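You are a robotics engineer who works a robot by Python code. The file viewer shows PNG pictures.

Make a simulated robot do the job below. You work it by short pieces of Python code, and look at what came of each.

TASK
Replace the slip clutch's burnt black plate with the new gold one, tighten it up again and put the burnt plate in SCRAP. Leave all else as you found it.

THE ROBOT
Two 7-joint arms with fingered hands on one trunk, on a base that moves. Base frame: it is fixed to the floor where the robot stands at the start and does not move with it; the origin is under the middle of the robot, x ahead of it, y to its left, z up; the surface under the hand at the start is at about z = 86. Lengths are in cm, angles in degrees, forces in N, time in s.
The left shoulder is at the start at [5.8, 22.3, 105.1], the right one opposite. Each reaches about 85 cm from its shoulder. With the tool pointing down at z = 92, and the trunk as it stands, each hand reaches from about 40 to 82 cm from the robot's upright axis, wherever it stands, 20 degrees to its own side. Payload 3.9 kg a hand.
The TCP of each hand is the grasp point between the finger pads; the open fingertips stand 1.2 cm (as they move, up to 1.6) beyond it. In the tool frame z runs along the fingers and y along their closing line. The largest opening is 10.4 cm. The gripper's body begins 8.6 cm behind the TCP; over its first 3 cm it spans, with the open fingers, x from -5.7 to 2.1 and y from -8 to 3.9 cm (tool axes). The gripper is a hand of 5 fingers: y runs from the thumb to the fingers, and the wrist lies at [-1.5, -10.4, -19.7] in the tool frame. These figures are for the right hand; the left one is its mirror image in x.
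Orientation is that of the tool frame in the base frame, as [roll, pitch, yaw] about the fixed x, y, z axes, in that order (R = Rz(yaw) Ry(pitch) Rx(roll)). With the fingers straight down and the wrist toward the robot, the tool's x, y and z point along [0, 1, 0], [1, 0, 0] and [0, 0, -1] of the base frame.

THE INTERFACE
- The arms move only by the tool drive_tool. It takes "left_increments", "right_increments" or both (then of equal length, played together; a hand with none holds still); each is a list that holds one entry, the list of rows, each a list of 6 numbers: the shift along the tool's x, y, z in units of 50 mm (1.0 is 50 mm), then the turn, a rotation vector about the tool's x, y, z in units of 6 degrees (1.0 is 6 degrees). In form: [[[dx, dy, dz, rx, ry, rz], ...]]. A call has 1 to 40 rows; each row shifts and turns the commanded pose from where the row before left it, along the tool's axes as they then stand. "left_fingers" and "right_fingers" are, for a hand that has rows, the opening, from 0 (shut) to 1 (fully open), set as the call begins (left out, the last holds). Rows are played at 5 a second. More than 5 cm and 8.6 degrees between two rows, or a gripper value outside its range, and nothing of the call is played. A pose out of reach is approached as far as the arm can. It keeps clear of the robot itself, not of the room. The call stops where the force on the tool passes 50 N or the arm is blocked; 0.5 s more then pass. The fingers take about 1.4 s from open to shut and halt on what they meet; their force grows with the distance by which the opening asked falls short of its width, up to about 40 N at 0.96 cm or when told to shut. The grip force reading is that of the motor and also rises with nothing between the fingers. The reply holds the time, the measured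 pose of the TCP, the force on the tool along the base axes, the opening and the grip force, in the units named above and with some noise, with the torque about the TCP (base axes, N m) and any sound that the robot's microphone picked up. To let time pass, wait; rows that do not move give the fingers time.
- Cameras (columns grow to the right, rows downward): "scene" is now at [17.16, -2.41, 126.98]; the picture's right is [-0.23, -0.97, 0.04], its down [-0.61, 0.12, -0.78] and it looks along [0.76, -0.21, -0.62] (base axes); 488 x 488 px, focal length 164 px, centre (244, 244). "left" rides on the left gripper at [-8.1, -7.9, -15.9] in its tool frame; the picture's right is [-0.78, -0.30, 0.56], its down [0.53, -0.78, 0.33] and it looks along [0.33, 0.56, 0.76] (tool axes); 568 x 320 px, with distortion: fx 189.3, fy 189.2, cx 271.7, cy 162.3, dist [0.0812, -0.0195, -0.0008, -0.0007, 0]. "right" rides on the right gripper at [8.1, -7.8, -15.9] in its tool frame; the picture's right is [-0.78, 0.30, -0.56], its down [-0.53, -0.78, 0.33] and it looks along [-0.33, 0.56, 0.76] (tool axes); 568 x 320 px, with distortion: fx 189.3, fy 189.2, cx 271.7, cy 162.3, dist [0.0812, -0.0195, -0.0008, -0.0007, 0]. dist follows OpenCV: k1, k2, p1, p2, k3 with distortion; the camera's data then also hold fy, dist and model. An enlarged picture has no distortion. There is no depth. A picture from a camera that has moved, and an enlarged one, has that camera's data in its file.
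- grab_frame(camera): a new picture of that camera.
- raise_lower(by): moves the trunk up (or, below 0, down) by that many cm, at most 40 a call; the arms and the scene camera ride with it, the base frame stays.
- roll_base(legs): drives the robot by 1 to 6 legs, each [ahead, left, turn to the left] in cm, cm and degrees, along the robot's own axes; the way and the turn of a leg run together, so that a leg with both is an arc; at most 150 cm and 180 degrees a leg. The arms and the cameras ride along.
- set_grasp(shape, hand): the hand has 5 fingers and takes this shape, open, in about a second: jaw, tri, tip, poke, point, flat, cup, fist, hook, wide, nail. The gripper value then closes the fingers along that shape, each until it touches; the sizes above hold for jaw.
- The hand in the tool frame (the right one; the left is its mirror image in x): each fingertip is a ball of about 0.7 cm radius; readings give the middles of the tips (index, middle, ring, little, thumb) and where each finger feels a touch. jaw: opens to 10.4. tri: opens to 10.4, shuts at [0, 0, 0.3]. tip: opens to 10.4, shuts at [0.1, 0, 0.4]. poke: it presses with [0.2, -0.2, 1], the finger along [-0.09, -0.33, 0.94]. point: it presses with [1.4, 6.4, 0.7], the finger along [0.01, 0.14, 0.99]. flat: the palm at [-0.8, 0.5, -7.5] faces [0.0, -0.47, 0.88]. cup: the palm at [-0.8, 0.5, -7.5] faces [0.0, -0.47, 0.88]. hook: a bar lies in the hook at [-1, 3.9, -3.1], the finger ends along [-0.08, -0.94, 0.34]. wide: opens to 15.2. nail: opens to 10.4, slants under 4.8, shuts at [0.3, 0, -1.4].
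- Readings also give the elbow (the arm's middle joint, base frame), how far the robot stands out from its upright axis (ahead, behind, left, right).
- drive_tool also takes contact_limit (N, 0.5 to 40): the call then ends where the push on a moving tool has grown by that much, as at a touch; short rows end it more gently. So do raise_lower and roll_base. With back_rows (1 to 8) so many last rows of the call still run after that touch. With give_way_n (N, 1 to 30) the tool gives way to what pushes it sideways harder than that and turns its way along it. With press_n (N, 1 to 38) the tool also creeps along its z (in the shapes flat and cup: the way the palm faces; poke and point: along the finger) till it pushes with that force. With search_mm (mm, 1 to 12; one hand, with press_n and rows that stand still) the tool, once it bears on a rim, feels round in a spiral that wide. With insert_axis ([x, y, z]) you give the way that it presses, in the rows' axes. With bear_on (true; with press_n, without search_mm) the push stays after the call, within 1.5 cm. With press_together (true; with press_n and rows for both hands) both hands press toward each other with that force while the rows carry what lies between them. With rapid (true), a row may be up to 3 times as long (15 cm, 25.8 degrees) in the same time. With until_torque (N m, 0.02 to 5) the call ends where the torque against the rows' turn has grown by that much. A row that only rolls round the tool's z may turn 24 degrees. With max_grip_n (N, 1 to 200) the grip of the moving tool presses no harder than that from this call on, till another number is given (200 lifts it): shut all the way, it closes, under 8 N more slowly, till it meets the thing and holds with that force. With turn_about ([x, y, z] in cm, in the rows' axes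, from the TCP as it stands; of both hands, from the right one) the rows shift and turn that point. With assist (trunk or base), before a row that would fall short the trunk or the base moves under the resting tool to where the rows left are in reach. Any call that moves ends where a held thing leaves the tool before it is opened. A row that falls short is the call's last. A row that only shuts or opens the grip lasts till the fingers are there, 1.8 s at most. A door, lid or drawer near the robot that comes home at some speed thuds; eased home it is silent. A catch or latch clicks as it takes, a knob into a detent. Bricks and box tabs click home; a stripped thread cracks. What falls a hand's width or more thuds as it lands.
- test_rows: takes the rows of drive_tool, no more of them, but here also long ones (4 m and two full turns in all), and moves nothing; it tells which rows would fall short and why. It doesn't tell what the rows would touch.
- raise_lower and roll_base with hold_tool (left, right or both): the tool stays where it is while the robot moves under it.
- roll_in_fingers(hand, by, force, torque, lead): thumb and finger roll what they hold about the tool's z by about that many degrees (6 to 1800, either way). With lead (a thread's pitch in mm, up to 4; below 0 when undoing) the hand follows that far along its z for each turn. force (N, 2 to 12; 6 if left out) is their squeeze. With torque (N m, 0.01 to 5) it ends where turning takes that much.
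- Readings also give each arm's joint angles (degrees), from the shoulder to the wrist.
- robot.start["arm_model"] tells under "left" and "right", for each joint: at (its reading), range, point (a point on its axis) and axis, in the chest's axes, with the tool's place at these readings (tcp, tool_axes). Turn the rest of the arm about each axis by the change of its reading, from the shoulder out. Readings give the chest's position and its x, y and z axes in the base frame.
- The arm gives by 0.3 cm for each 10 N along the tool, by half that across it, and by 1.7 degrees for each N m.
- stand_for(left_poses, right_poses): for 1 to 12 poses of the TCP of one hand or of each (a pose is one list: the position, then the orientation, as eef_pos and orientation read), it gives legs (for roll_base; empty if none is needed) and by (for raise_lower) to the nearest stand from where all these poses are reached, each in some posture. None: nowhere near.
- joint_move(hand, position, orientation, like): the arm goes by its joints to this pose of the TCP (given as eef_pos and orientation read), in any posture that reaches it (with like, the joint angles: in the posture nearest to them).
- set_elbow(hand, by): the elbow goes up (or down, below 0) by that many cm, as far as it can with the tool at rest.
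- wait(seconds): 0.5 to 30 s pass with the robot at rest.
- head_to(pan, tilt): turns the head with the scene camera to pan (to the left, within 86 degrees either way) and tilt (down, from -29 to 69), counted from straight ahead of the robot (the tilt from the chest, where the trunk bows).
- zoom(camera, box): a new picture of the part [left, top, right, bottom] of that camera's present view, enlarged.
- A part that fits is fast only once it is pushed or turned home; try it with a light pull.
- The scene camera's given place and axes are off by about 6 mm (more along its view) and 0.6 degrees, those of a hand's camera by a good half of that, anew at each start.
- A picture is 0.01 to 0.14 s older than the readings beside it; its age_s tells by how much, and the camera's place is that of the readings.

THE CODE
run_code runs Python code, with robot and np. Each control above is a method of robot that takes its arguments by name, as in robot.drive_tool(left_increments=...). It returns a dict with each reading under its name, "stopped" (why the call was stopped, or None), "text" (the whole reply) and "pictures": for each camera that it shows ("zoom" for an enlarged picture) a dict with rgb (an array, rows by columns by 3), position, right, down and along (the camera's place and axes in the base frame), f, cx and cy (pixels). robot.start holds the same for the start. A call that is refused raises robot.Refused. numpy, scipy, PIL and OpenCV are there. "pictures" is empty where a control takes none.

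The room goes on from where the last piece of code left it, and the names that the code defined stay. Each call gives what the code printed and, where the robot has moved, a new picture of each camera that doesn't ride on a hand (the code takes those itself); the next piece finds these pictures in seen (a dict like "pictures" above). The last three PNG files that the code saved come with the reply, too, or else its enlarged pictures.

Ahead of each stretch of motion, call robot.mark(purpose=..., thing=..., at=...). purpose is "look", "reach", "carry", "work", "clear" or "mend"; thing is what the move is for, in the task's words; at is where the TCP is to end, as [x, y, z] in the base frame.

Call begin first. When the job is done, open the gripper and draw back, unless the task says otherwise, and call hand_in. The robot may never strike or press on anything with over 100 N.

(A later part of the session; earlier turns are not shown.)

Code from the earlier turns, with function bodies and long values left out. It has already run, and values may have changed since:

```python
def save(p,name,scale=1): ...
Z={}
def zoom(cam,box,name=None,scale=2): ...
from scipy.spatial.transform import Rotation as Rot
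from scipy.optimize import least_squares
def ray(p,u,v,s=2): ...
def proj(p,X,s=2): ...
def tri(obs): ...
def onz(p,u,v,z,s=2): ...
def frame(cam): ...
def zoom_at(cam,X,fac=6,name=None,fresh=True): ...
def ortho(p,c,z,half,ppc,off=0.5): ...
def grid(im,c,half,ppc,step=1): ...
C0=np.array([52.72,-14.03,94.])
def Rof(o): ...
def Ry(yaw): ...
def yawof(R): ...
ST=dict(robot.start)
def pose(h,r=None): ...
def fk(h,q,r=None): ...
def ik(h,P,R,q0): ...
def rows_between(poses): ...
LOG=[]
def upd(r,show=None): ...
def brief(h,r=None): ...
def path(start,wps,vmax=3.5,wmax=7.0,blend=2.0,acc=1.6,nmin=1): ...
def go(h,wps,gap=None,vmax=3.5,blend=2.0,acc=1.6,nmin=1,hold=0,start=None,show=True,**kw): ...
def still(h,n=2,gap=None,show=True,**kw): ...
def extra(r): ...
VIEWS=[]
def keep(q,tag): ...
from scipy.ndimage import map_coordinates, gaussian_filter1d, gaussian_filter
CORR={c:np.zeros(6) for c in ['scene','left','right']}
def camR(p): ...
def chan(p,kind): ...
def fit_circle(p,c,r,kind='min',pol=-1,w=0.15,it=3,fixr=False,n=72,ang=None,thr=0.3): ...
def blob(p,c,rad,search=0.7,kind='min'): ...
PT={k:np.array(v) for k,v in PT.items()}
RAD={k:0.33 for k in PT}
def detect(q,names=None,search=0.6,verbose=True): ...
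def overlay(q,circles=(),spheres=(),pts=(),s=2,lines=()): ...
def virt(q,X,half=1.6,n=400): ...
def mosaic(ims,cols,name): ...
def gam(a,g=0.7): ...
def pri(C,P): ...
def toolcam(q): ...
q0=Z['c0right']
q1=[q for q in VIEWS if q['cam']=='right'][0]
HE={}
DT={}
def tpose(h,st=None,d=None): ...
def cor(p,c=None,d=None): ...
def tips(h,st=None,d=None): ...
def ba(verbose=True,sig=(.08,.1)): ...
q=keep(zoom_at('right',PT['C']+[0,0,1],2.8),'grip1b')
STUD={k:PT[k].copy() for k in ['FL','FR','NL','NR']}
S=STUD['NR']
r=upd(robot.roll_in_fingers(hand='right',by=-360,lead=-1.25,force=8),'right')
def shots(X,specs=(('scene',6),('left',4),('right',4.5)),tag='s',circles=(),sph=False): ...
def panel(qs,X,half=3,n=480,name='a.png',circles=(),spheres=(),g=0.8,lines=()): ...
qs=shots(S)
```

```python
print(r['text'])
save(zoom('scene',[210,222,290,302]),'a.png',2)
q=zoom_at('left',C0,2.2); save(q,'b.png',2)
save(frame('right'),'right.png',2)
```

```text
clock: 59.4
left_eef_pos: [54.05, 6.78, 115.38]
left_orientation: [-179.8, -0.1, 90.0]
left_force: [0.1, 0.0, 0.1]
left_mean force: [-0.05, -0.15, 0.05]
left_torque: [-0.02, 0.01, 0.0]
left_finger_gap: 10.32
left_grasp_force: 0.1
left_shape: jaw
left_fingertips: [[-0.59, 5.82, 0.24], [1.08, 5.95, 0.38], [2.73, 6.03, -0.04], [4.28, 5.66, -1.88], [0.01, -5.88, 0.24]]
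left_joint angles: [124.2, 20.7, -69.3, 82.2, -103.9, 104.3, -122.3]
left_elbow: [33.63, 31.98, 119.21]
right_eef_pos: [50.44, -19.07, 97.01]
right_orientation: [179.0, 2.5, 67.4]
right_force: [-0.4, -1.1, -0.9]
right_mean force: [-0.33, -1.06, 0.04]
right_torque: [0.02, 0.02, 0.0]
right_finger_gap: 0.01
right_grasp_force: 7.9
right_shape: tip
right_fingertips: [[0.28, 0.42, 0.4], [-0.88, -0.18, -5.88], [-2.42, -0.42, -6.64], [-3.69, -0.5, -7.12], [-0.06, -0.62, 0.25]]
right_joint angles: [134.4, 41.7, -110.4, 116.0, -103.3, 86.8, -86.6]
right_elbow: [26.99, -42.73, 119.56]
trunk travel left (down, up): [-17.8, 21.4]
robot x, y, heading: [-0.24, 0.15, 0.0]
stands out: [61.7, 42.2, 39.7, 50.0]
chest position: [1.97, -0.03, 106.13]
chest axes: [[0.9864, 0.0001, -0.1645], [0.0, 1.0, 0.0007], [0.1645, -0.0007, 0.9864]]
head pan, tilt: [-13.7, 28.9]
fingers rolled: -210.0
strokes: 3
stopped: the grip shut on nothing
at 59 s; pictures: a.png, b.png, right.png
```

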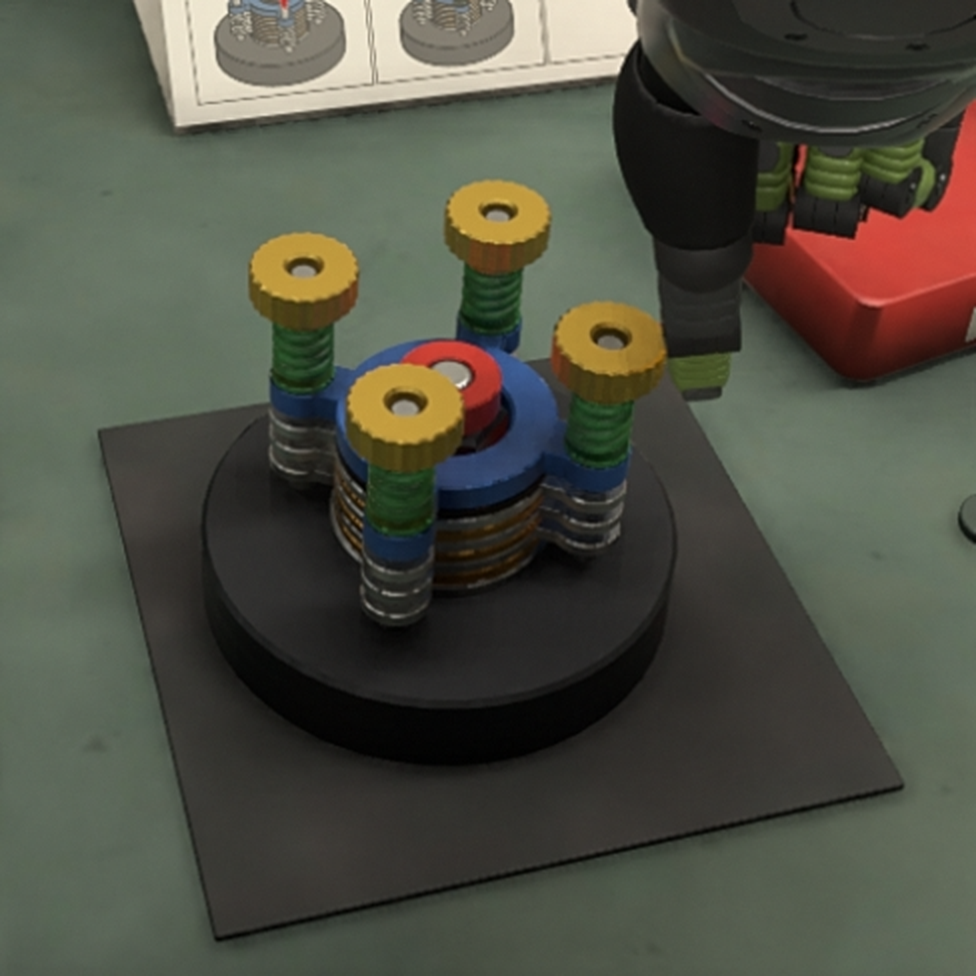

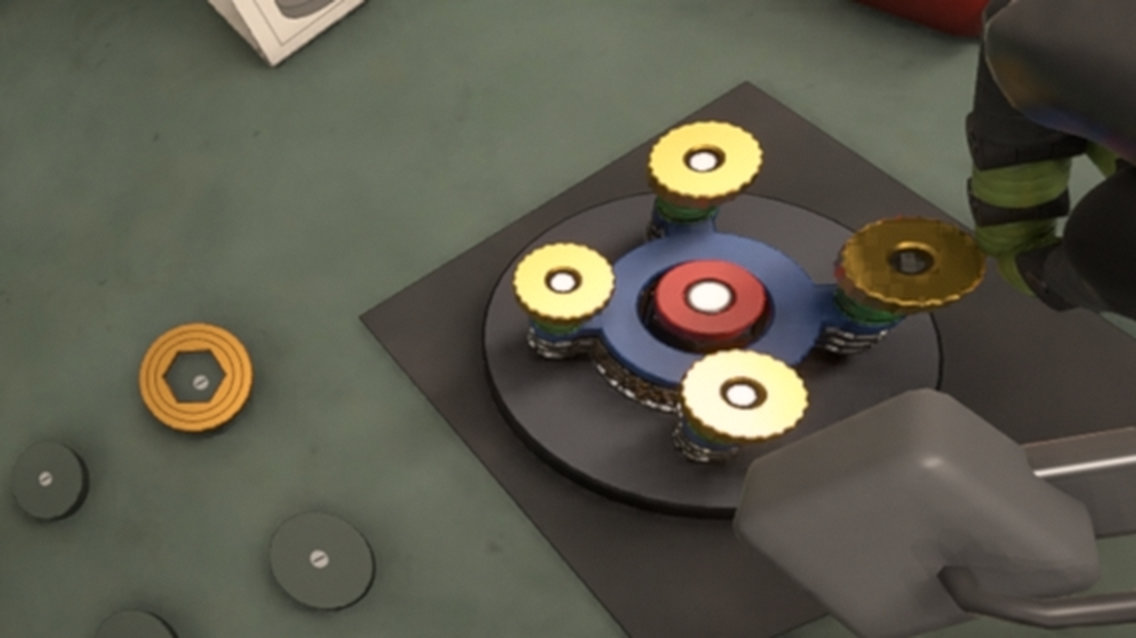

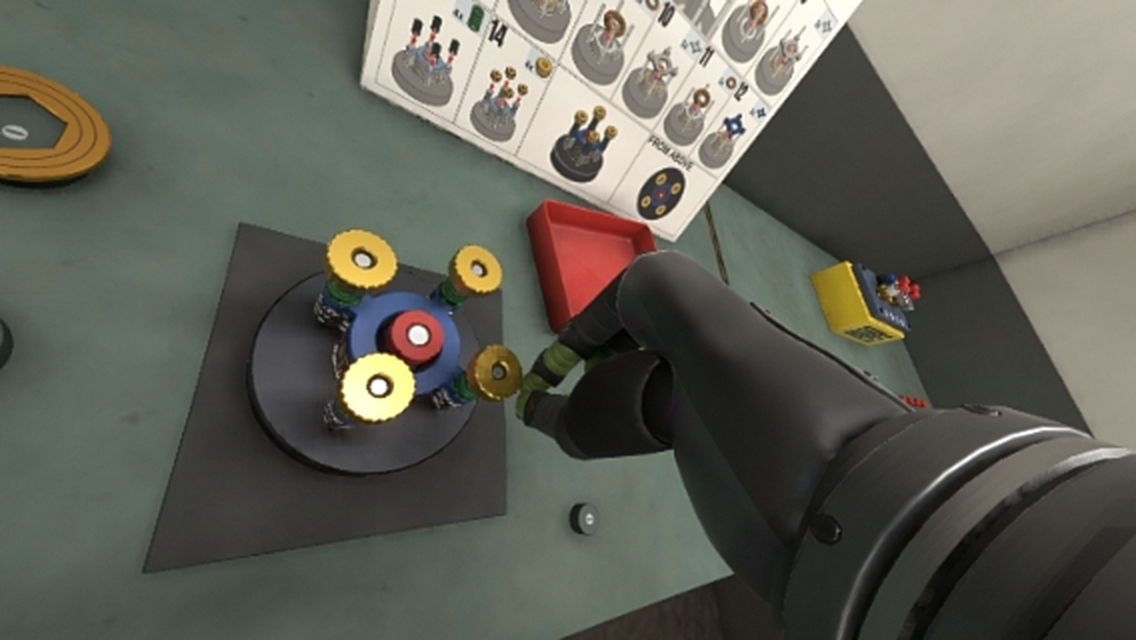

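```python
import time
for l in LOG: print(l['clock'],l['right_joint angles'],l['right_elbow'],l['chest position'])
OLD={k:PT[k].copy() for k in ['FL','FR','NL','NR','C']}
CL=dict(c=np.mean([OLD[k] for k in ['FL','FR','NL','NR']],0),a=0)
d=OLD['FL']+OLD['FR']-OLD['NL']-OLD['NR']; CL['a']=np.degrees(np.arctan2(d[1],d[0])); CL0=dict(CL); print(CL0,[np.linalg.norm((OLD[k]-CL['c'])[:2]) for k in OLD])
ANG={'FL':45,'NL':135,'NR':-135,'FR':-45}
def stud(k,cl=None):
    cl=cl or CL
    if k=='C': return cl['c']+[0,0,-2.2]
    a=np.radians(cl['a']+ANG[k]); return cl['c']+4.0*np.array([np.cos(a),np.sin(a),0])
def shot(cam,X,fac,tag='s'):
    q=zoom_at(cam,X,fac); q['st']=dict(ST); q['tag']=tag; return q
def locate(q,keys=('FL','FR','NL','NR','C'),search=0.5,verbose=True):
    p=cor(q); out={}; H,W=p['rgb'].shape[:2]
    for k in keys:
        X=stud(k); u,v=proj(p,X,1)
        if not(8<u<W-8 and 8<v<H-8): continue
        c,sc=blob(p,X,RAD[k],search)
        if sc<0.5: continue
        f=fit_circle(p,c,RAD[k],w=0.14)
        if f is not None and f[2]>0.6 and abs(f[1]-RAD[k])<0.06: out[k]=f[0]
    if verbose: print(q['cam'],{k:v[:2].round(2).tolist() for k,v in out.items()})
    return out
def fitcl(obs,set_=True):
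    def f(x): return np.concatenate([(stud(k,dict(c=np.r_[x[:2],CL['c'][2]],a=x[2]))-v)[:2] for o in obs for k,v in o.items()]+[[(x[2]-CL['a'])*1e-4]])
    s=least_squares(f,np.r_[CL['c'][:2],CL['a']],loss='soft_l1',f_scale=.03); cl=dict(c=np.r_[s.x[:2],CL['c'][2]],a=s.x[2])
    print('clutch',cl['c'],round(cl['a'],2),'maxres',np.abs(s.fun).max().round(3))
    if set_: CL.update(cl)
    return cl
CL.update(c=CL['c']+[.9,.9,0],a=13)
qs={c:shot(c,CL['c']-[0,0,1.5],f) for c,f in [('scene',6),('left',3.2),('right',2.8)]}
o=[locate(qs[c],search=1.0) for c in ['left','right']]; fitcl(o[:1],False); fitcl(o[1:]); 
def nut_h(q,k,z0=0.27,r=0.52):
    """height of a nut's top over its stud's top, from the chamfer ring"""
    p=cor(q); S=stud(k); f=fit_circle(p,S+[0,0,z0],1.36,kind='gold',w=0.3,n=120)
    if f is None: return None
    o=p['position']; dd=f[0]-o; t=((S-o)[:2]@dd[:2])/(dd[:2]@dd[:2]); X=o+t*dd
    return round(X[2]-S[2],3),round(np.linalg.norm((X-S)[:2]),3),round(f[1]*t,3),round(f[2],2)
for c in qs: print(c,{k:nut_h(qs[c],k) for k in ANG})
ims=[]
for k in ['NR','NL']:
    for c in qs:
        S=stud(k); v=virt(qs[c],S,2,420); v['rgb']=gam(v['rgb'],.8); ims.append(overlay(v,circles=[(S+[0,0,.27],1.4),(S+[0,0,.27],.52),(S,.31)],s=1))
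mosaic(ims,3,'a.png')
```

```text
0.9 [119.3, 57.7, -51.6, 110.1, -90.9, 115.2, -130.9] [22.95, -49.35, 112.53] [2.13, -0.23, 105.58]
3.5 [107.6, 46.7, -70.9, 115.9, -108.9, 96.0, -115.2] [29.24, -44.61, 109.34] [1.9, -0.12, 105.83]
5.5 [103.3, 48.7, -72.8, 120.1, -112.9, 93.2, -112.7] [28.41, -45.54, 107.36] [1.9, -0.13, 105.82]
6.0 [103.3, 48.7, -72.8, 120.1, -112.9, 93.2, -112.7] [28.41, -45.54, 107.36] [1.9, -0.13, 105.83]
6.9 [103.3, 48.9, -72.7, 119.6, -112.3, 93.1, -113.2] [28.62, -45.83, 107.44] [1.89, -0.13, 105.83]
59.4 [134.4, 41.7, -110.4, 116.0, -103.3, 86.8, -86.6] [26.99, -42.73, 119.56] [1.97, -0.03, 106.13]
{'c': array([ 52.193, -14.178,  96.127]), 'a': np.float64(2.4491290598681186)} [np.float64(4.006121994038374), np.float64(4.009672026531032), np.float64(4.0072317971467815), np.float64(4.007941880207313), np.float64(0.011791377274298829)]
left {'FL': [55.57, -10.24], 'FR': [56.94, -15.75], 'NL': [50.07, -11.61], 'C': [53.49, -13.69]}
right {'FL': [55.58, -10.33], 'FR': [56.97, -15.86], 'NL': [50.07, -11.7], 'NR': [51.44, -17.24], 'C': [53.47, -13.78]}
clutch [ 53.502 -13.68   96.127] 13.93 maxres 0.014
clutch [ 53.507 -13.785  96.127] 13.97 maxres 0.04
scene {'FL': (np.float64(0.193), np.float64(0.106), np.float64(1.384), 0.82), 'NL': (np.float64(0.169), np.float64(0.125), np.float64(1.376), 0.63), 'NR': (np.float64(0.169), np.float64(0.09), np.float64(1.38), 0.71), 'FR': (np.float64(0.194), np.float64(0.099), np.float64(1.388), 0.86)}
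left {'FL': (np.float64(-0.05), np.float64(0.081), np.float64(1.403), 0.92), 'NL': (np.float64(-0.236), np.float64(0.039), np.float64(1.424), 0.75), 'NR': (np.float64(-0.023), np.float64(0.024), np.float64(1.397), 0.82), 'FR': (np.float64(0.037), np.float64(0.06), np.float64(1.393), 0.88)}
right {'FL': (np.float64(0.204), np.float64(0.024), np.float64(1.372), 0.78), 'NL': (np.float64(0.107), np.float64(0.005), np.float64(1.397), 0.92), 'NR': (np.float64(0.219), np.float64(0.016), np.float64(1.386), 0.82), 'FR': (np.float64(0.248), np.float64(0.006), np.float64(1.367), 0.79)}
at 59 s; pictures: a.png
```

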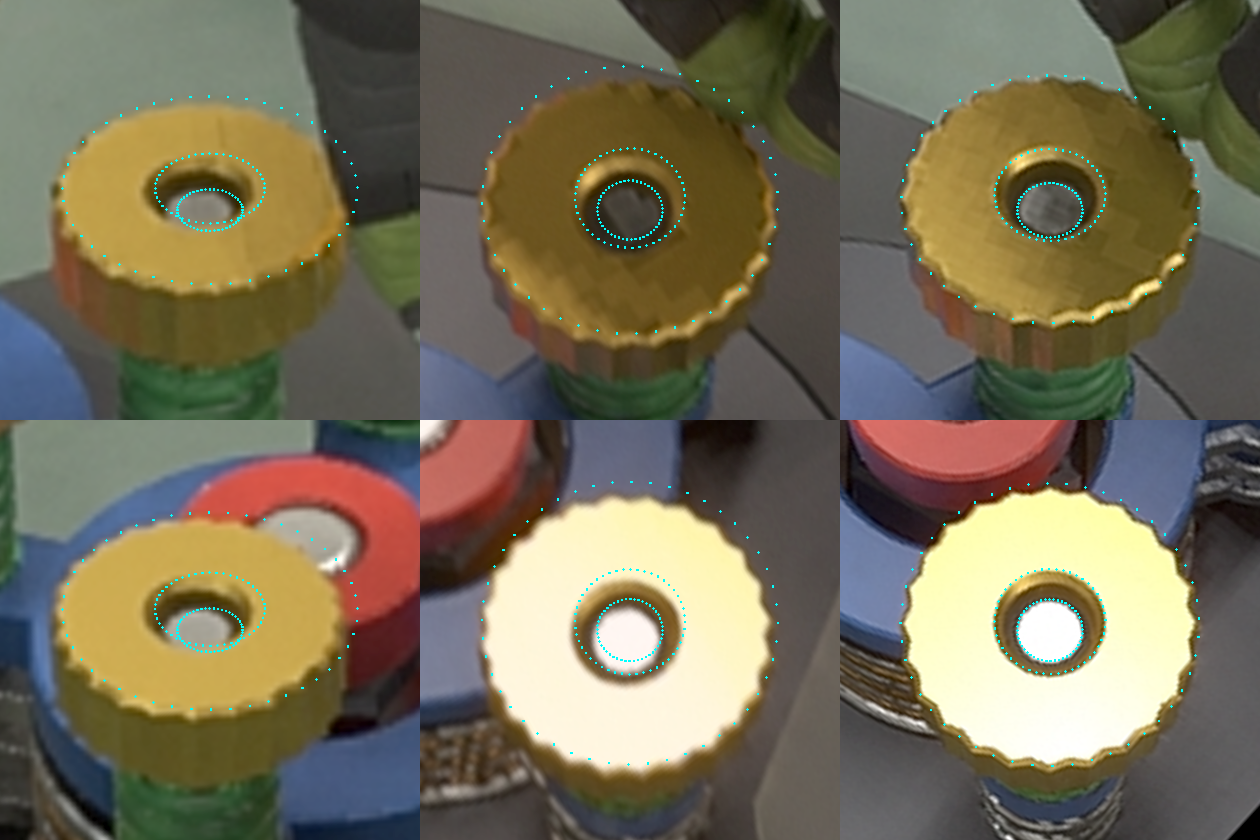

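```python
def sweep(h,P,q0,yaws,dz=0,dxy=(0,0)):
    P=np.array(P)-[dxy[0],dxy[1],dz]; q=np.array(q0,float); out=[]
    for y in yaws:
        q,e=ik(h,P,Ry(y),q); out.append((y,q.copy(),e,fk(h,q)[2][3]+[dxy[0],dxy[1],dz]))
    return out
qa=np.array([103.3, 48.9, -72.7, 119.6, -112.3, 93.1, -113.2])
S=stud('NR')
for dz in (0,10,20):
    print('dz',dz)
    q1,_=ik('right',S-[0,0,dz],Ry(0),qa)
    a=sweep('right',S,q1,np.arange(0,-121,-10),dz)[::-1]+sweep('right',S,q1,np.arange(10,71,10),dz)
    for y,q,e,el in a[::2]: print(y,q.round(),round(e,2),el.round())
t=robot.test_rows(right_increments=[[[0,0,0,0,0,1.4]]*14]); print(t['text'][:400])
t=robot.test_rows(right_increments=[[[0,0,0,0,0,-1.4]]*14]); print(t['text'][:400])
```

```text
dz 0
-120 [ 129.   14. -121.   74.  -63.  115.  -13.] 0.0 [ 34. -29. 121.]
-100 [ 127.   19. -113.   83.  -77.  115.  -25.] 0.0 [ 34. -31. 120.]
-80 [ 124.   24. -105.   93.  -90.  115.  -39.] 0.0 [ 34. -34. 118.]
-60 [ 117.   30.  -94.  102. -104.  115.  -55.] 0.0 [ 34. -37. 114.]
-40 [ 106.   36.  -79.  110. -116.  115.  -77.] 0.0 [ 33. -40. 109.]
-20 [ 104.   42.  -76.  114. -118.  104.  -95.] 0.0 [ 31. -43. 108.]
0 [ 102.   48.  -74.  116. -114.   91. -116.] 0.0 [ 29. -45. 107.]
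20 [ 100.   52.  -71.  114. -106.   80. -139.] 0.0 [ 27. -47. 106.]
40 [  97.   53.  -68.  108.  -94.   74. -165.] 0.0 [ 27. -47. 105.]
60 [  99.   52.  -71.  111.  -90.   72. -172.] 5.84 [ 27. -47. 106.]
dz 10
-120 [ 111.   18. -109.   77.  -78.  115.   -5.] 0.0 [ 37. -31. 122.]
-100 [ 110.   21. -105.   87.  -90.  115.  -19.] 0.0 [ 36. -32. 121.]
-80 [ 107.   26.  -99.   96. -104.  115.  -34.] 0.0 [ 36. -35. 119.]
-60 [ 100.   31.  -90.  105. -118.  115.  -52.] 0.0 [ 35. -37. 116.]
-40 [  92.   37.  -80.  113. -129.  111.  -74.] 0.0 [ 33. -40. 112.]
-20 [  92.   43.  -81.  118. -130.   97.  -91.] 0.0 [ 31. -43. 113.]
0 [  92.   50.  -80.  119. -127.   82. -111.] 0.0 [ 28. -46. 113.]
20 [  91.   55.  -79.  117. -118.   69. -135.] 0.0 [ 26. -48. 113.]
40 [  90.   56.  -77.  112. -103.   60. -163.] 0.0 [ 25. -48. 113.]
60 [ 126.   51. -124.  114.  -90.   35. -172.] 5.04 [ 26. -47. 124.]
dz 20
-120 [ 94.  19. -99.  74. -95. 115.  -4.] 0.0 [ 37. -31. 122.]
-100 [  92.   21.  -97.   84. -106.  115.  -18.] 0.0 [ 37. -32. 122.]
-80 [  88.   25.  -92.   94. -120.  115.  -34.] 0.0 [ 36. -34. 120.]
-60 [  79.   30.  -81.  103. -138.  115.  -56.] 0.0 [ 33. -37. 115.]
-40 [  79.   36.  -83.  110. -142.  104.  -72.] 0.0 [ 32. -40. 116.]
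-20 [  80.   43.  -85.  115. -143.   90.  -88.] 0.0 [ 30. -43. 117.]
0 [  81.   49.  -86.  116. -141.   73. -106.] 0.0 [ 27. -46. 118.]
20 [  82.   54.  -87.  114. -132.   58. -130.] 0.0 [ 26. -47. 120.]
40 [  84.   56.  -89.  109. -113.   47. -161.] 0.0 [ 25. -48. 120.]
60 [ 125.   40. -147.  108.  -92.   10. -172.] 3.32 [ 30. -42. 135.]
every row is in reach
right fingertips at the last pose, as now bent (base frame): [[50.3, -19.4, 96.5], [50.0, -17.9, 102.7], [49.2, -16.5, 103.4], [48.5, -15.5, 103.8], [50.9, -18.6, 96.5]]
right hand would fall short: row 9, 10, 11, 12, 13, 14 (row 9: joint 7 at its end (1 is at the shoulder); short by 0.0 cm and 8.0 degrees; another posture of the arm reaches the last pose; with assist the robot looks for a place from which the rows are in reach)
right fingertips at the last pose, as now bent (base frame): [[50.2, -18.7, 96.4], [51.4, -18.9, 102.8], [53.0, -18.9, 103.5], [54.2, -18
at 59 s; pictures: scene
```

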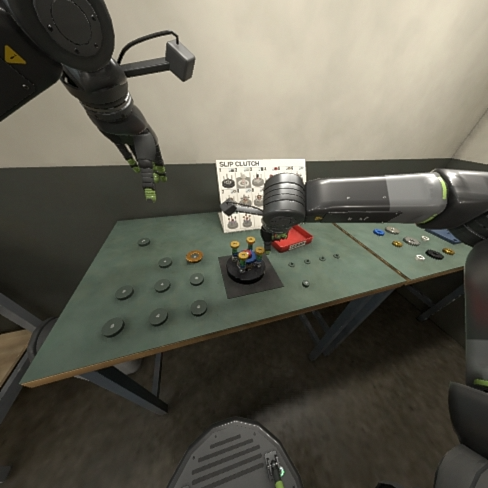

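```python
def err(h,P,R):
    p,r=pose(h); e=p-np.array(P); w=Rot.from_matrix(r@R.T).as_rotvec(degrees=True)
    print('   err',e.round(2),w.round(2),'q',ST[h+'_joint angles'],'elbow z',ST[h+'_elbow'][2]); return e
S=stud('NR'); P,R=pose('right')
robot.mark(purpose='mend',thing='near right thumb nut of the slip clutch',at=[S[0],S[1],96.3])
tgt=(np.r_[S[:2],98.3],Ry(-45))
r=go('right',[(P+[-0.1,-0.25,1.5],R),tgt],gap=4.0,vmax=2,acc=1,blend=0.7); err('right',*tgt)
r=upd(robot.wait(seconds=0.5),'right'); err('right',*tgt)
qs={c:shot(c,CL['c']-[0,0,1.],f) for c,f in [('scene',6),('left',3.2),('right',2.8)]}
o=[locate(qs[c]) for c in ['left','right']]; fitcl(o[:1],False); fitcl(o[1:],False)
save(qs['right'],'a.png',2)
```

```text
t 61.1 right pos [51.45, -17.09, 98.03] ori [179.8, -0.1, 45.1] F [-0.8, -0.6, 0.5] T [0.0, -0.01, -0.01] gap 3.82 grip 0.1 stopped: None
   err [ 0.    0.12 -0.27] [-0.07 -0.21  0.1 ] q [133.7, 31.9, -109.3, 106.9, -96.6, 97.5, -66.9] elbow z 121.27
t 61.6 right pos [51.46, -17.09, 98.04] ori [179.7, -0.1, 45.1] F [0.3, 1.5, -0.2] T [0.0, 0.02, -0.01] gap 3.82 grip 0.0 stopped: None
   err [ 0.01  0.12 -0.26] [-0.14 -0.28  0.1 ] q [133.7, 31.9, -109.3, 106.9, -96.7, 97.4, -66.9] elbow z 121.27
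left {'FR': [56.94, -15.74], 'NL': [50.07, -11.6]}
right {'FL': [55.56, -10.22], 'FR': [56.91, -15.68], 'NL': [50.11, -11.57], 'NR': [51.46, -17.03]}
clutch [ 53.506 -13.672  96.127] 13.92 maxres 0.011
clutch [ 53.509 -13.627  96.127] 13.94 maxres 0.028
at 62 s; pictures: scene, a.png
```

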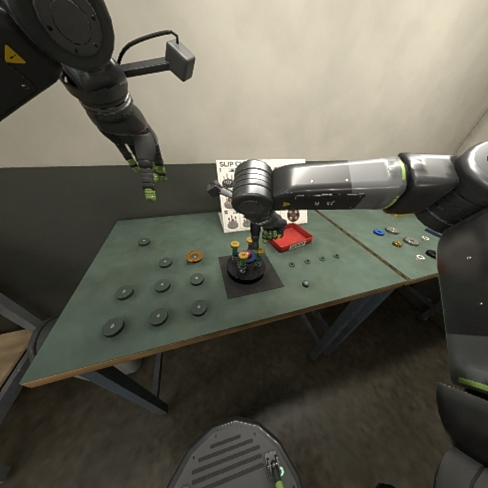

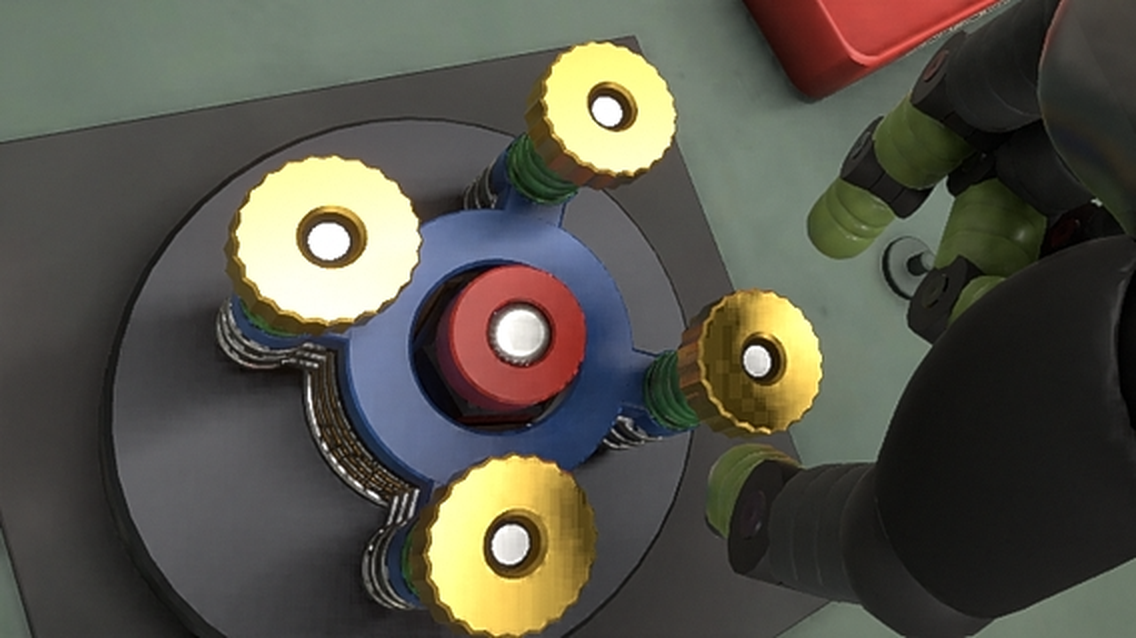

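```python
EPO={0:dict(CL0),1:dict(CL)}; GEO=dict(z=96.127,r=4.0,dc=-2.2)
FIX=['gs','r1','r2','r3','r4','r5','post']
for q in VIEWS: q['ep']=0
def stud(k,cl=None):
    cl=cl or CL
    if k=='C': return cl['c']+[0,0,GEO['dc']]
    a=np.radians(cl['a']+ANG[k]); return cl['c']+GEO['r']*np.array([np.cos(a),np.sin(a),0])
def addview(q,ep,keys=('FL','FR','NL','NR','C'),fix=True):
    q['ep']=ep; q['obs']={}; p=cor(q)
    if fix: detect(q,FIX,verbose=False)
    for k,X in locate(q,keys,verbose=False).items(): q['obs'][k]=proj(p,X,1)
    print(q['cam'],list(q['obs'])); VIEWS.append(q)
def ba(verbose=True,sig=(.06,.1)):
    vs=[q for q in VIEWS if q.get('obs') or q.get('tobs')]; names=FIX; eps=sorted({q['ep'] for q in vs})
    groups=sorted({(q['cam'],q['st']['clock']) for q in vs}|{(h,q['st']['clock']) for q in vs for h,_ in q.get('tobs',{})}); gi={g:i for i,g in enumerate(groups)}
    cams=['scene','left','right']; n1=18+3*len(names); n2=n1+3+3*len(eps)
    x0=np.r_[np.concatenate([CORR[c] for c in cams]),np.concatenate([PT[k] for k in names]),GEO['z'],GEO['r'],GEO['dc'],np.concatenate([np.r_[EPO[e]['c'][:2],EPO[e]['a']] for e in eps]),np.concatenate([DT.get(g,np.zeros(6)) for g in groups])]
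    def un(x): return {c:x[6*i:6*i+6] for i,c in enumerate(cams)},{k:x[18+3*i:21+3*i] for i,k in enumerate(names)},x[n1:n1+3],{e:x[n1+3+3*i:n1+6+3*i] for i,e in enumerate(eps)},x[n2:].reshape(-1,6)
    def f(x):
        C,P,g,E,G=un(x); res=[]
        def pt(k,e):
            if k in P: return P[k]
            if k=='C': return np.r_[E[e][:2],g[0]+g[2]]
            a=np.radians(E[e][2]+ANG[k]); return np.r_[E[e][:2]+g[1]*np.array([np.cos(a),np.sin(a)]),g[0]]
        for q in vs:
            t=q['st']['clock']; p=cor(q,C[q['cam']],G[gi[(q['cam'],t)]]); ks=list(q.get('obs',{}))
            X=[pt(k,q['ep']) for k in ks]; uv=[q['obs'][k] for k in ks]; s0=[.012]*len(ks)
            for (h,fi),o in q.get('tobs',{}).items(): X.append(tips(h,q['st'],G[gi[(h,t)]])[fi]); uv.append(o); s0.append(.04)
            X=np.array(X); dep=(X-p['position'])@p['along']; sg=np.hypot(np.array(s0)*p['f']/dep,0.3)
            res.append(((proj(p,X,1)-np.array(uv))/sg[:,None]).ravel())
        for c in cams: res.append(C[c]/(np.array([.35,.35,.5,.35,.35,.35])*(1 if c=='scene' else .6)))
        res.append((G/np.repeat(sig,3)).ravel())
        z=np.array([P[k][2] for k in FIX[:6]]); res.append((z-z.mean())/0.01); res.append((x-x0)[18:n2]/5)
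        return np.concatenate(res)
    s=least_squares(f,x0,loss='soft_l1',f_scale=2,max_nfev=8); C,P,g,E,G=un(s.x)
    sd=np.sqrt(np.diag(np.linalg.inv(s.jac.T@s.jac)))
    CORR.update(C); PT.update(P); DT.update({k:G[i] for k,i in gi.items()}); GEO.update(z=g[0],r=g[1],dc=g[2])
    for e in eps: EPO[e]=dict(c=np.r_[E[e][:2],g[0]],a=E[e][2])
    CL.update(EPO[eps[-1]])
    if verbose:
        print('rms',np.sqrt(np.mean(s.fun**2)),GEO,sd[n1:n1+3]); print({e:E[e] for e in eps},sd[n2-3:n2])
        for i,c in enumerate(cams): print(c,C[c],'+-',sd[6*i:6*i+6])
        for k in groups[-60:]:
            if k[0]!='scene' and np.abs(G[gi[k]]).max()>0.05: print(k,G[gi[k]])
addview(qs['right'],1); addview(qs['left'],1); addview(qs['scene'],1,keys=('C',))
addview(shot('right',[48,2,87],2),1); addview(shot('right',PT['gs'],2),1); addview(shot('right',PT['post'],3),1); addview(shot('left',[52,7,87],2.2),1,keys=());addview(shot('scene',[52,7,87],4),1,keys=())
ba(); print(stud('NR'),tpose('right')[0])
```

```text
right ['FL', 'FR', 'NL', 'NR']
left ['FR', 'NL']
scene ['C']
right ['FL', 'NL', 'NR']
right ['FL', 'FR', 'NL', 'NR']
right ['NR']
left ['gs', 'r1', 'r2', 'r3', 'r4', 'r5']
scene ['gs', 'r1', 'r2', 'r3', 'r4', 'r5']
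rms 0.343698900017517 {'z': np.float64(96.10986079518695), 'r': np.float64(4.007521648382789), 'dc': np.float64(-2.205595185666949)} [0.065 0.011 0.016]
{0: array([ 52.196, -14.186,   2.455]), 1: array([ 53.504, -13.683,  13.937])} [0.047 0.047 0.154]
scene [ 0.266 -0.018 -0.663 -0.088  0.046 -0.161] +- [0.118 0.107 0.133 0.119 0.136 0.126]
left [ 0.324  0.18  -0.489 -0.02   0.002  0.193] +- [0.11  0.09  0.086 0.117 0.12  0.134]
right [ 0.075  0.054 -0.211 -0.144  0.01   0.156] +- [0.036 0.044 0.073 0.104 0.088 0.109]
('left', 0.9) [-0.034 -0.005  0.054  0.022  0.005 -0.02 ]
('right', 3.5) [ 0.127 -0.035  0.022 -0.031  0.032 -0.002]
('right', 61.6) [-0.02   0.001  0.115  0.008  0.     0.022]
[ 51.436 -17.116  96.11 ] [ 51.44  -17.089  98.155]
at 62 s; pictures: 146_zoom.png, 148_zoom.png, 150_zoom.png
```

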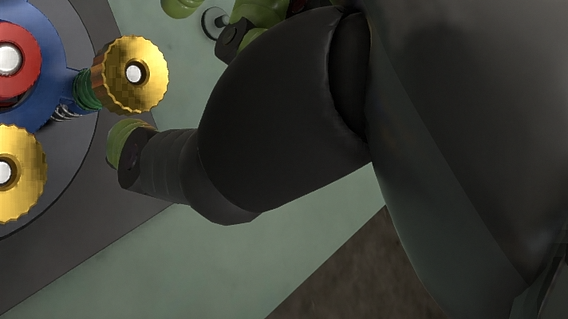

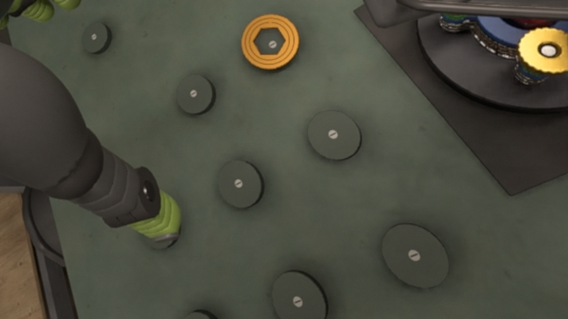

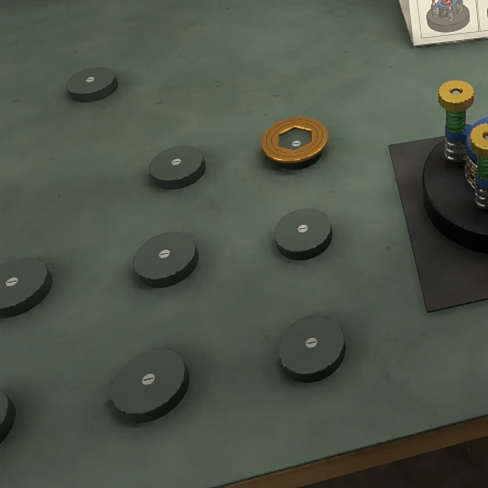

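```python
CMD={h:pose(h) for h in ['left','right']}
def apply(pr,rows):
    P,R=pr[0].copy(),pr[1].copy()
    for w in rows: P=P+R@np.array(w[:3])*5; R=R@Rot.from_rotvec(np.radians(np.array(w[3:])*6)).as_matrix()
    return P,R
def drive(h,rows,gap=None,show=True,**kw):
    a={h+'_increments':[rows]}
    if gap is not None: a[h+'_fingers']=float(np.clip(gap/10.4,0,1))
    t0=ST['clock']; r=upd(robot.drive_tool(**a,**kw)); c=apply(CMD[h],rows); p,R=pose(h)
    e=p-c[0]; w=Rot.from_matrix(R@c[1].T).as_rotvec(degrees=True)
    if show:
        print('%s %.1fs pos %s yaw %.1f e %s %s F %s T %s gap %s grip %s %s'%(h[0],r['clock']-t0,p.round(2).tolist(),yawof(R),e.round(2).tolist(),w.round(1).tolist(),r.get(h+'_mean force',r[h+'_force']),r[h+'_torque'],r[h+'_finger_gap'],r[h+'_grasp_force'],'STOP: '+r['stopped'] if r['stopped'] else ''))
        for l in r['text'].split('\n'):
            if not l.startswith(('left_','right_','trunk travel','robot x','stands out','chest ','head pan','clock','stopped','right joints','left joints')): print('   >',l)
    CMD[h]=(p,R) if (r['stopped'] or 'press_n' in kw or 'give_way_n' in kw) else c
    return r
def go(h,wps,gap=None,vmax=3.5,wmax=7.0,blend=2.0,acc=1.6,nmin=1,hold=0,**kw):
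    return drive(h,rows_between(path(CMD[h],wps,vmax=vmax,wmax=wmax,blend=blend,acc=acc,nmin=nmin))+[[0.]*6]*hold,gap,**kw)
def still(h,n=2,gap=None,**kw): return drive(h,[[0.]*6]*n,gap,**kw)
S=stud('NR')
r=go('right',[(np.r_[S[0]+.02,S[1],96.12],Ry(-45))],vmax=1,acc=.7)
r=still('right',4,gap=0,max_grip_n=12); print(r['text'])
qs={c:shot(c,S,f) for c,f in [('scene',6),('right',5)]}; panel(qs,S,half=3,n=560)
o=locate(shot('left',CL['c'],3.2))
```

```text
r 1.1s pos [51.45, -17.14, 96.34] yaw -44.9 e [-0.01, -0.02, 0.22] [0.1, 0.2, 0.1] F [0.1, -0.1, 0.2] T [-0.02, 0.0, 0.01] gap 3.82 grip 0.1 
r 2.2s pos [51.48, -17.14, 96.3] yaw -44.9 e [0.02, -0.02, 0.18] [-0.0, 0.1, 0.1] F [0.64, -0.07, 0.02] T [-0.01, 0.02, 0.02] gap 2.31 grip 12.0 
clock: 64.9
left_eef_pos: [54.06, 6.81, 115.37]
left_orientation: [-179.8, -0.1, 90.0]
left_force: [0.5, -0.1, 0.5]
left_mean force: [-0.01, 0.18, -0.06]
left_torque: [0.0, -0.02, 0.01]
left_finger_gap: 10.32
left_grasp_force: 0.1
left_shape: jaw
left_fingertips: [[-0.59, 5.82, 0.24], [1.08, 5.95, 0.38], [2.73, 6.03, -0.04], [4.28, 5.66, -1.88], [0.01, -5.88, 0.24]]
left_joint angles: [124.2, 20.7, -69.3, 82.3, -103.9, 104.4, -122.3]
left_elbow: [33.9, 32.25, 119.26]
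right_eef_pos: [51.48, -17.14, 96.3]
right_orientation: [-179.9, 0.1, 45.1]
right_force: [0.9, -0.7, -0.6]
right_mean force: [0.64, -0.07, 0.02]
right_torque: [-0.01, 0.02, 0.02]
right_finger_gap: 2.31
right_grasp_force: 12.0
right_shape: tip
right_fingertips: [[0.08, 1.83, 0.42], [-0.74, -0.42, -5.73], [-2.52, -0.67, -6.35], [-3.59, -0.7, -7.03], [0.06, -1.85, 0.3]]
right_touch: [[0.0, 1.38, 0.46], -, -, -, [0.02, -1.37, 0.3]]
right_joint angles: [131.8, 32.0, -110.2, 107.9, -98.1, 96.3, -65.4]
right_elbow: [30.32, -38.08, 120.24]
right joints allow a turn about the tool's z of: [270.0, -90.0]
trunk travel left (down, up): [-17.8, 21.4]
robot x, y, heading: [-0.24, 0.15, 0.0]
stands out: [61.7, 42.2, 39.7, 45.2]
chest position: [2.02, 0.0, 106.13]
chest axes: [[0.9863, 0.0001, -0.1651], [0.0, 1.0, 0.0004], [0.1651, -0.0004, 0.9863]]
head pan, tilt: [-13.7, 28.9]
left {'FR': [56.94, -15.76], 'NL': [50.06, -11.62]}
at 65 s; pictures: scene, a.png
```

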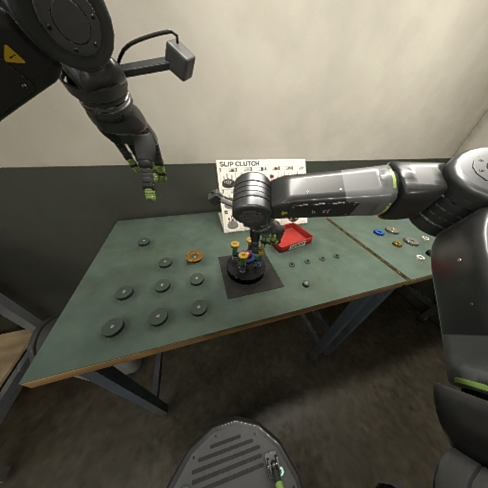

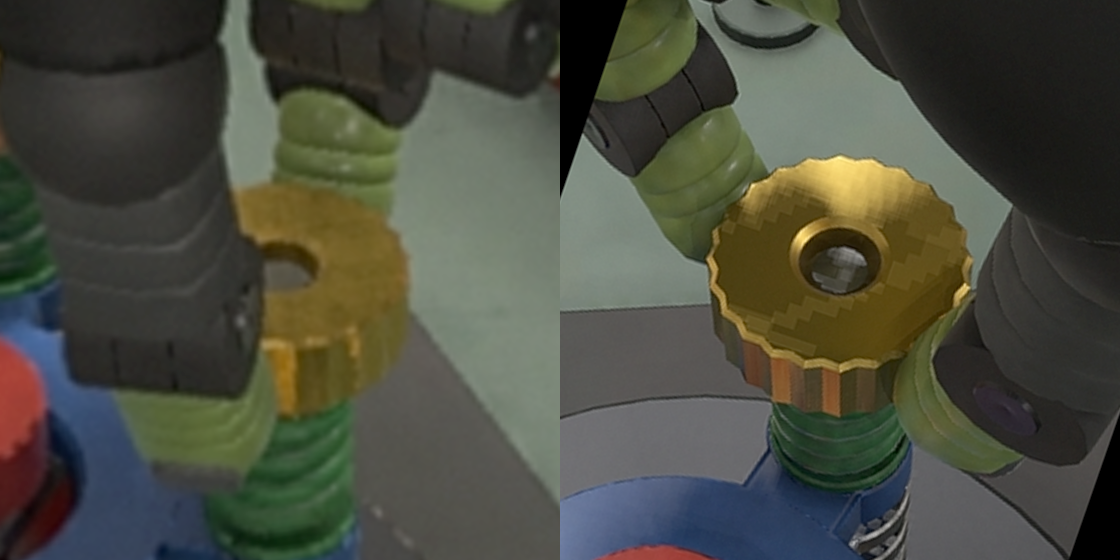

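```python
robot.mark(purpose='work',thing='near right thumb nut of the slip clutch',at=[S[0],S[1],96.4])
r=drive('right',[[0,0,0,0,0,-0.5]]*6+[[0.]*6]*2,until_torque=0.35); print(r['right_fingertips'],r.get('right_touch'))
qs={c:shot(c,S,f) for c,f in [('scene',6),('right',5)]}; panel(qs,S,half=3,n=560)
o=locate(shot('left',CL['c'],3.2))
```

```text
r 1.9s pos [51.46, -17.16, 96.29] yaw -27.1 e [0.0, -0.04, 0.17] [0.0, 0.0, -0.1] F [0.33, -0.64, 0.1] T [-0.05, -0.02, -0.14] gap 2.28 grip 11.6 
[[-0.04, 1.79, 0.39], [-0.79, -0.27, -5.94], [-2.55, -0.37, -6.47], [-3.66, -0.56, -7.05], [0.3, -1.84, 0.3]] [[0.0, 1.38, 0.35], None, None, None, [0.27, -1.38, 0.28]]
left {'FL': [55.57, -10.25], 'FR': [56.94, -15.76], 'C': [53.48, -13.69]}
at 67 s; pictures: scene, a.png
```

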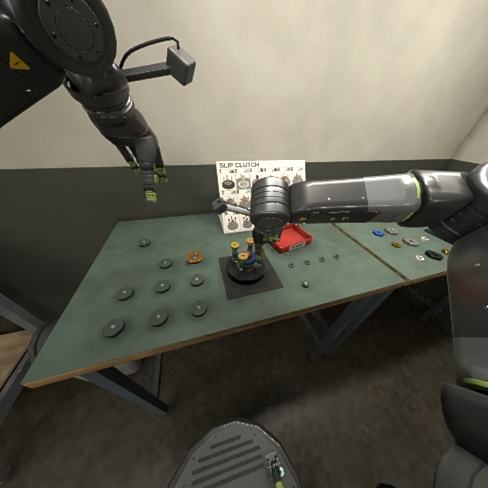

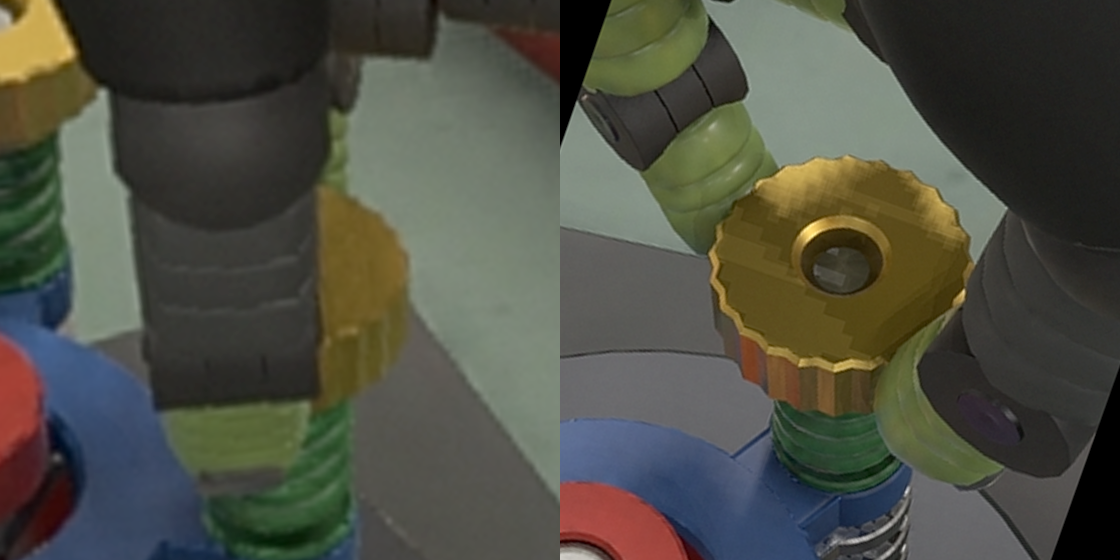

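```python
def knurl(q,S,dz=0.22,ang=None):
    p=cor(q); th=np.radians(np.arange(0,360,1.)); U=np.stack([np.cos(th),np.sin(th),0*th],1)
    f=fit_circle(p,S+[0,0,dz],0.52,kind='gray',pol=1,w=.12,n=60); c=S+[0,0,dz]
    X=c+U[:,None]*np.linspace(1.28,1.44,9)[None,:,None]; uv=proj(p,X,1)-.5
    v=map_coordinates(chan(p,'gold'),[uv[...,1],uv[...,0]],order=1).mean(1); v=v-gaussian_filter1d(v,10,mode='wrap')
    d=c-p['position']; w=(U[:,:2]@d[:2]/np.linalg.norm(d[:2])>0.3); v=np.clip(v,-25,25)*w
    z=(v*np.exp(1j*24*th)).sum(); return round(np.degrees(np.angle(z))/24%15,1),round(abs(z)/np.abs(v).sum(),2)
print('knurl',knurl(qs['right'],S))
r=still('right',3,gap=0,max_grip_n=25); print(r['right_fingertips'][::4],r.get('right_touch'))
print('knurl',knurl(shot('right',S,5),S))
r=drive('right',[[0,0,0,0,0,-0.5]]*3+[[0.]*6]*2,until_torque=0.25); print(r['right_fingertips'][::4],r.get('right_touch'))
qs={c:shot(c,S,f) for c,f in [('scene',6),('right',5)]}; panel(qs,S,half=3,n=560); print('knurl',knurl(qs['right'],S))
o=locate(shot('left',CL['c'],3.2))
```

```text
knurl (np.float64(10.3), np.float64(0.05))
r 0.7s pos [51.52, -17.29, 96.32] yaw -27.2 e [0.06, -0.17, 0.2] [0.0, 0.1, -0.2] F [0.35, -0.28, -0.15] T [0.0, 0.0, -0.15] gap 2.11 grip 24.8 
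[[0.07, 1.75, 0.45], [0.33, -1.8, 0.31]] [[0.06, 1.4, 0.33], None, None, None, [0.2, -1.45, 0.38]]
knurl (np.float64(8.7), np.float64(0.08))
r 1.6s pos [51.73, -16.73, 96.3] yaw -18.2 e [0.27, 0.39, 0.18] [0.0, -0.2, -0.2] F [2.36, 4.63, -0.1] T [0.02, -0.06, -0.14] gap 1.96 grip 25.2 
[[-0.03, 1.59, 0.46], [-0.01, -1.81, 0.21]] [[-0.11, 1.27, 0.41], None, None, None, [-0.09, -1.2, 0.21]]
knurl (np.float64(6.3), np.float64(0.37))
left {'FL': [55.72, -10.27], 'FR': [57.09, -15.78], 'NL': [50.22, -11.64], 'C': [53.64, -13.72]}
at 69 s; pictures: scene, a.png
```

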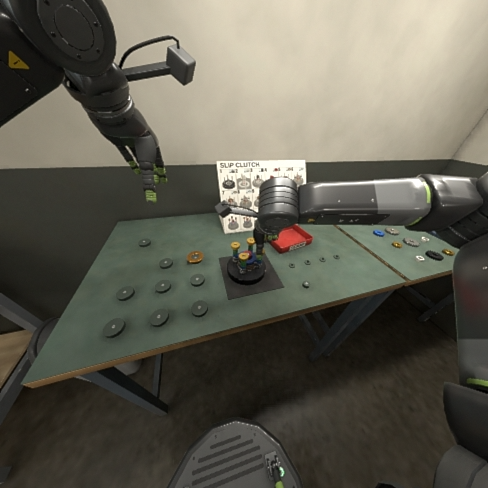

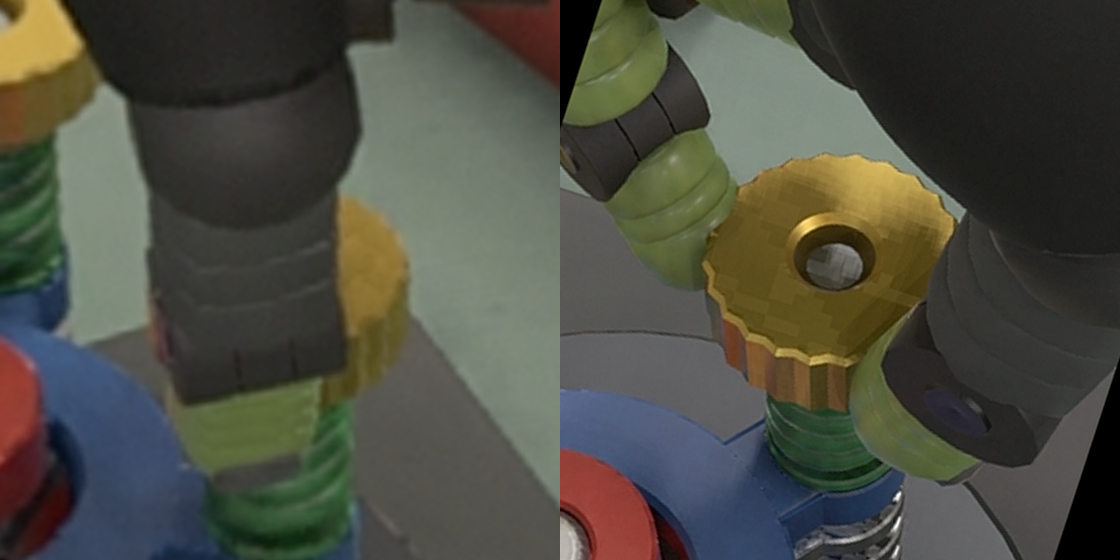

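```python
for l in LOG[-6:]: print(l['clock'],l['left_eef_pos'],l['left_joint angles'],l['right_eef_pos'],l['right_joint angles'],l['chest position'],l['robot x, y, heading'])
ql=shot('left',[55,-3,88],2.0); print(ql['position']); detect(ql,FIX); locate(ql)
qr=shot('right',CL['c'],2.6); print(qr['position'],cor(qr)['position']); locate(qr)
qsn=shot('scene',CL['c']-[0,0,2],6); locate(qsn,('C','NL','FL'))
for l in LOG[-5:]:
    Pk,Rk,_=fk('right',l['right_joint angles'],l); P,R=pose('right',l); print(l['clock'],'fk',Pk,'read',P, R.T@(P-Pk))
T=tips('right')
panel({'r':qr,'s':qsn},S,half=4,n=640,spheres=[(T[0],.66),(T[4],.8)],circles=[(S+[0,0,.22],1.4)])
```

```text
61.6 [54.06, 6.82, 115.37] [124.2, 20.7, -69.3, 82.3, -103.9, 104.3, -122.3] [51.46, -17.09, 98.04] [133.7, 31.9, -109.3, 106.9, -96.7, 97.4, -66.9] [1.99, 0.0, 106.13] [-0.24, 0.15, 0.0]
62.7 [54.05, 6.81, 115.37] [124.2, 20.7, -69.3, 82.3, -103.9, 104.3, -122.3] [51.45, -17.14, 96.34] [131.8, 32.0, -110.2, 107.8, -98.0, 96.3, -65.5] [1.99, 0.0, 106.13] [-0.24, 0.15, 0.0]
64.9 [54.06, 6.81, 115.37] [124.2, 20.7, -69.3, 82.3, -103.9, 104.4, -122.3] [51.48, -17.14, 96.3] [131.8, 32.0, -110.2, 107.9, -98.1, 96.3, -65.4] [2.02, 0.0, 106.13] [-0.24, 0.15, 0.0]
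66.8 [54.07, 6.77, 115.36] [123.8, 20.8, -69.4, 82.5, -104.0, 104.1, -122.2] [51.46, -17.16, 96.29] [131.8, 38.0, -109.9, 112.9, -103.0, 87.0, -80.4] [1.86, -0.16, 106.2] [-0.24, 0.15, 0.0]
67.5 [54.05, 6.78, 115.38] [123.8, 20.8, -69.4, 82.5, -104.0, 104.1, -122.2] [51.52, -17.29, 96.32] [131.9, 38.1, -109.9, 112.9, -102.9, 87.1, -80.5] [1.85, -0.14, 106.2] [-0.24, 0.15, 0.0]
69.1 [54.24, 6.95, 115.34] [123.8, 20.9, -69.4, 82.6, -104.0, 104.2, -122.1] [51.73, -16.73, 96.3] [131.4, 40.9, -109.0, 114.4, -104.4, 82.2, -88.8] [1.93, 0.15, 106.19] [-0.23, 0.16, 0.0]
[ 46.33  -1.28 131.25]
left s gs(0.16,-0.01 r0.38) r1(0.15,-0.02 r0.37) r3(0.16,-0.00 r0.37) r4(0.16,-0.01 r0.37)
left {'FL': [55.73, -10.27], 'FR': [57.1, -15.79], 'NL': [50.22, -11.63], 'C': [53.63, -13.71]}
[ 46.67  -6.54 112.06] [ 46.669  -6.533 112.341]
right {'FL': [55.73, -10.36], 'FR': [57.11, -15.91], 'NL': [50.2, -11.72], 'NR': [51.56, -17.27], 'C': [53.66, -13.82]}
scene {'C': [53.52, -13.67], 'NL': [50.1, -11.61], 'FL': [55.6, -10.26]}
62.7 fk [ 51.324 -16.991  96.59 ] read [ 51.45 -17.14  96.34] [-0.016  0.195  0.25 ]
64.9 fk [ 51.349 -16.98   96.569] read [ 51.48 -17.14  96.3 ] [-0.02   0.207  0.269]
66.8 fk [ 51.319 -17.158  96.38 ] read [ 51.46 -17.16  96.29] [0.063 0.127 0.09 ]
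67.5 fk [ 51.284 -17.229  96.45 ] read [ 51.52 -17.29  96.32] [0.053 0.238 0.129]
69.1 fk [ 51.457 -16.566  96.467] read [ 51.73 -16.73  96.3 ] [-0.071  0.31   0.168]
at 69 s; pictures: a.png
```

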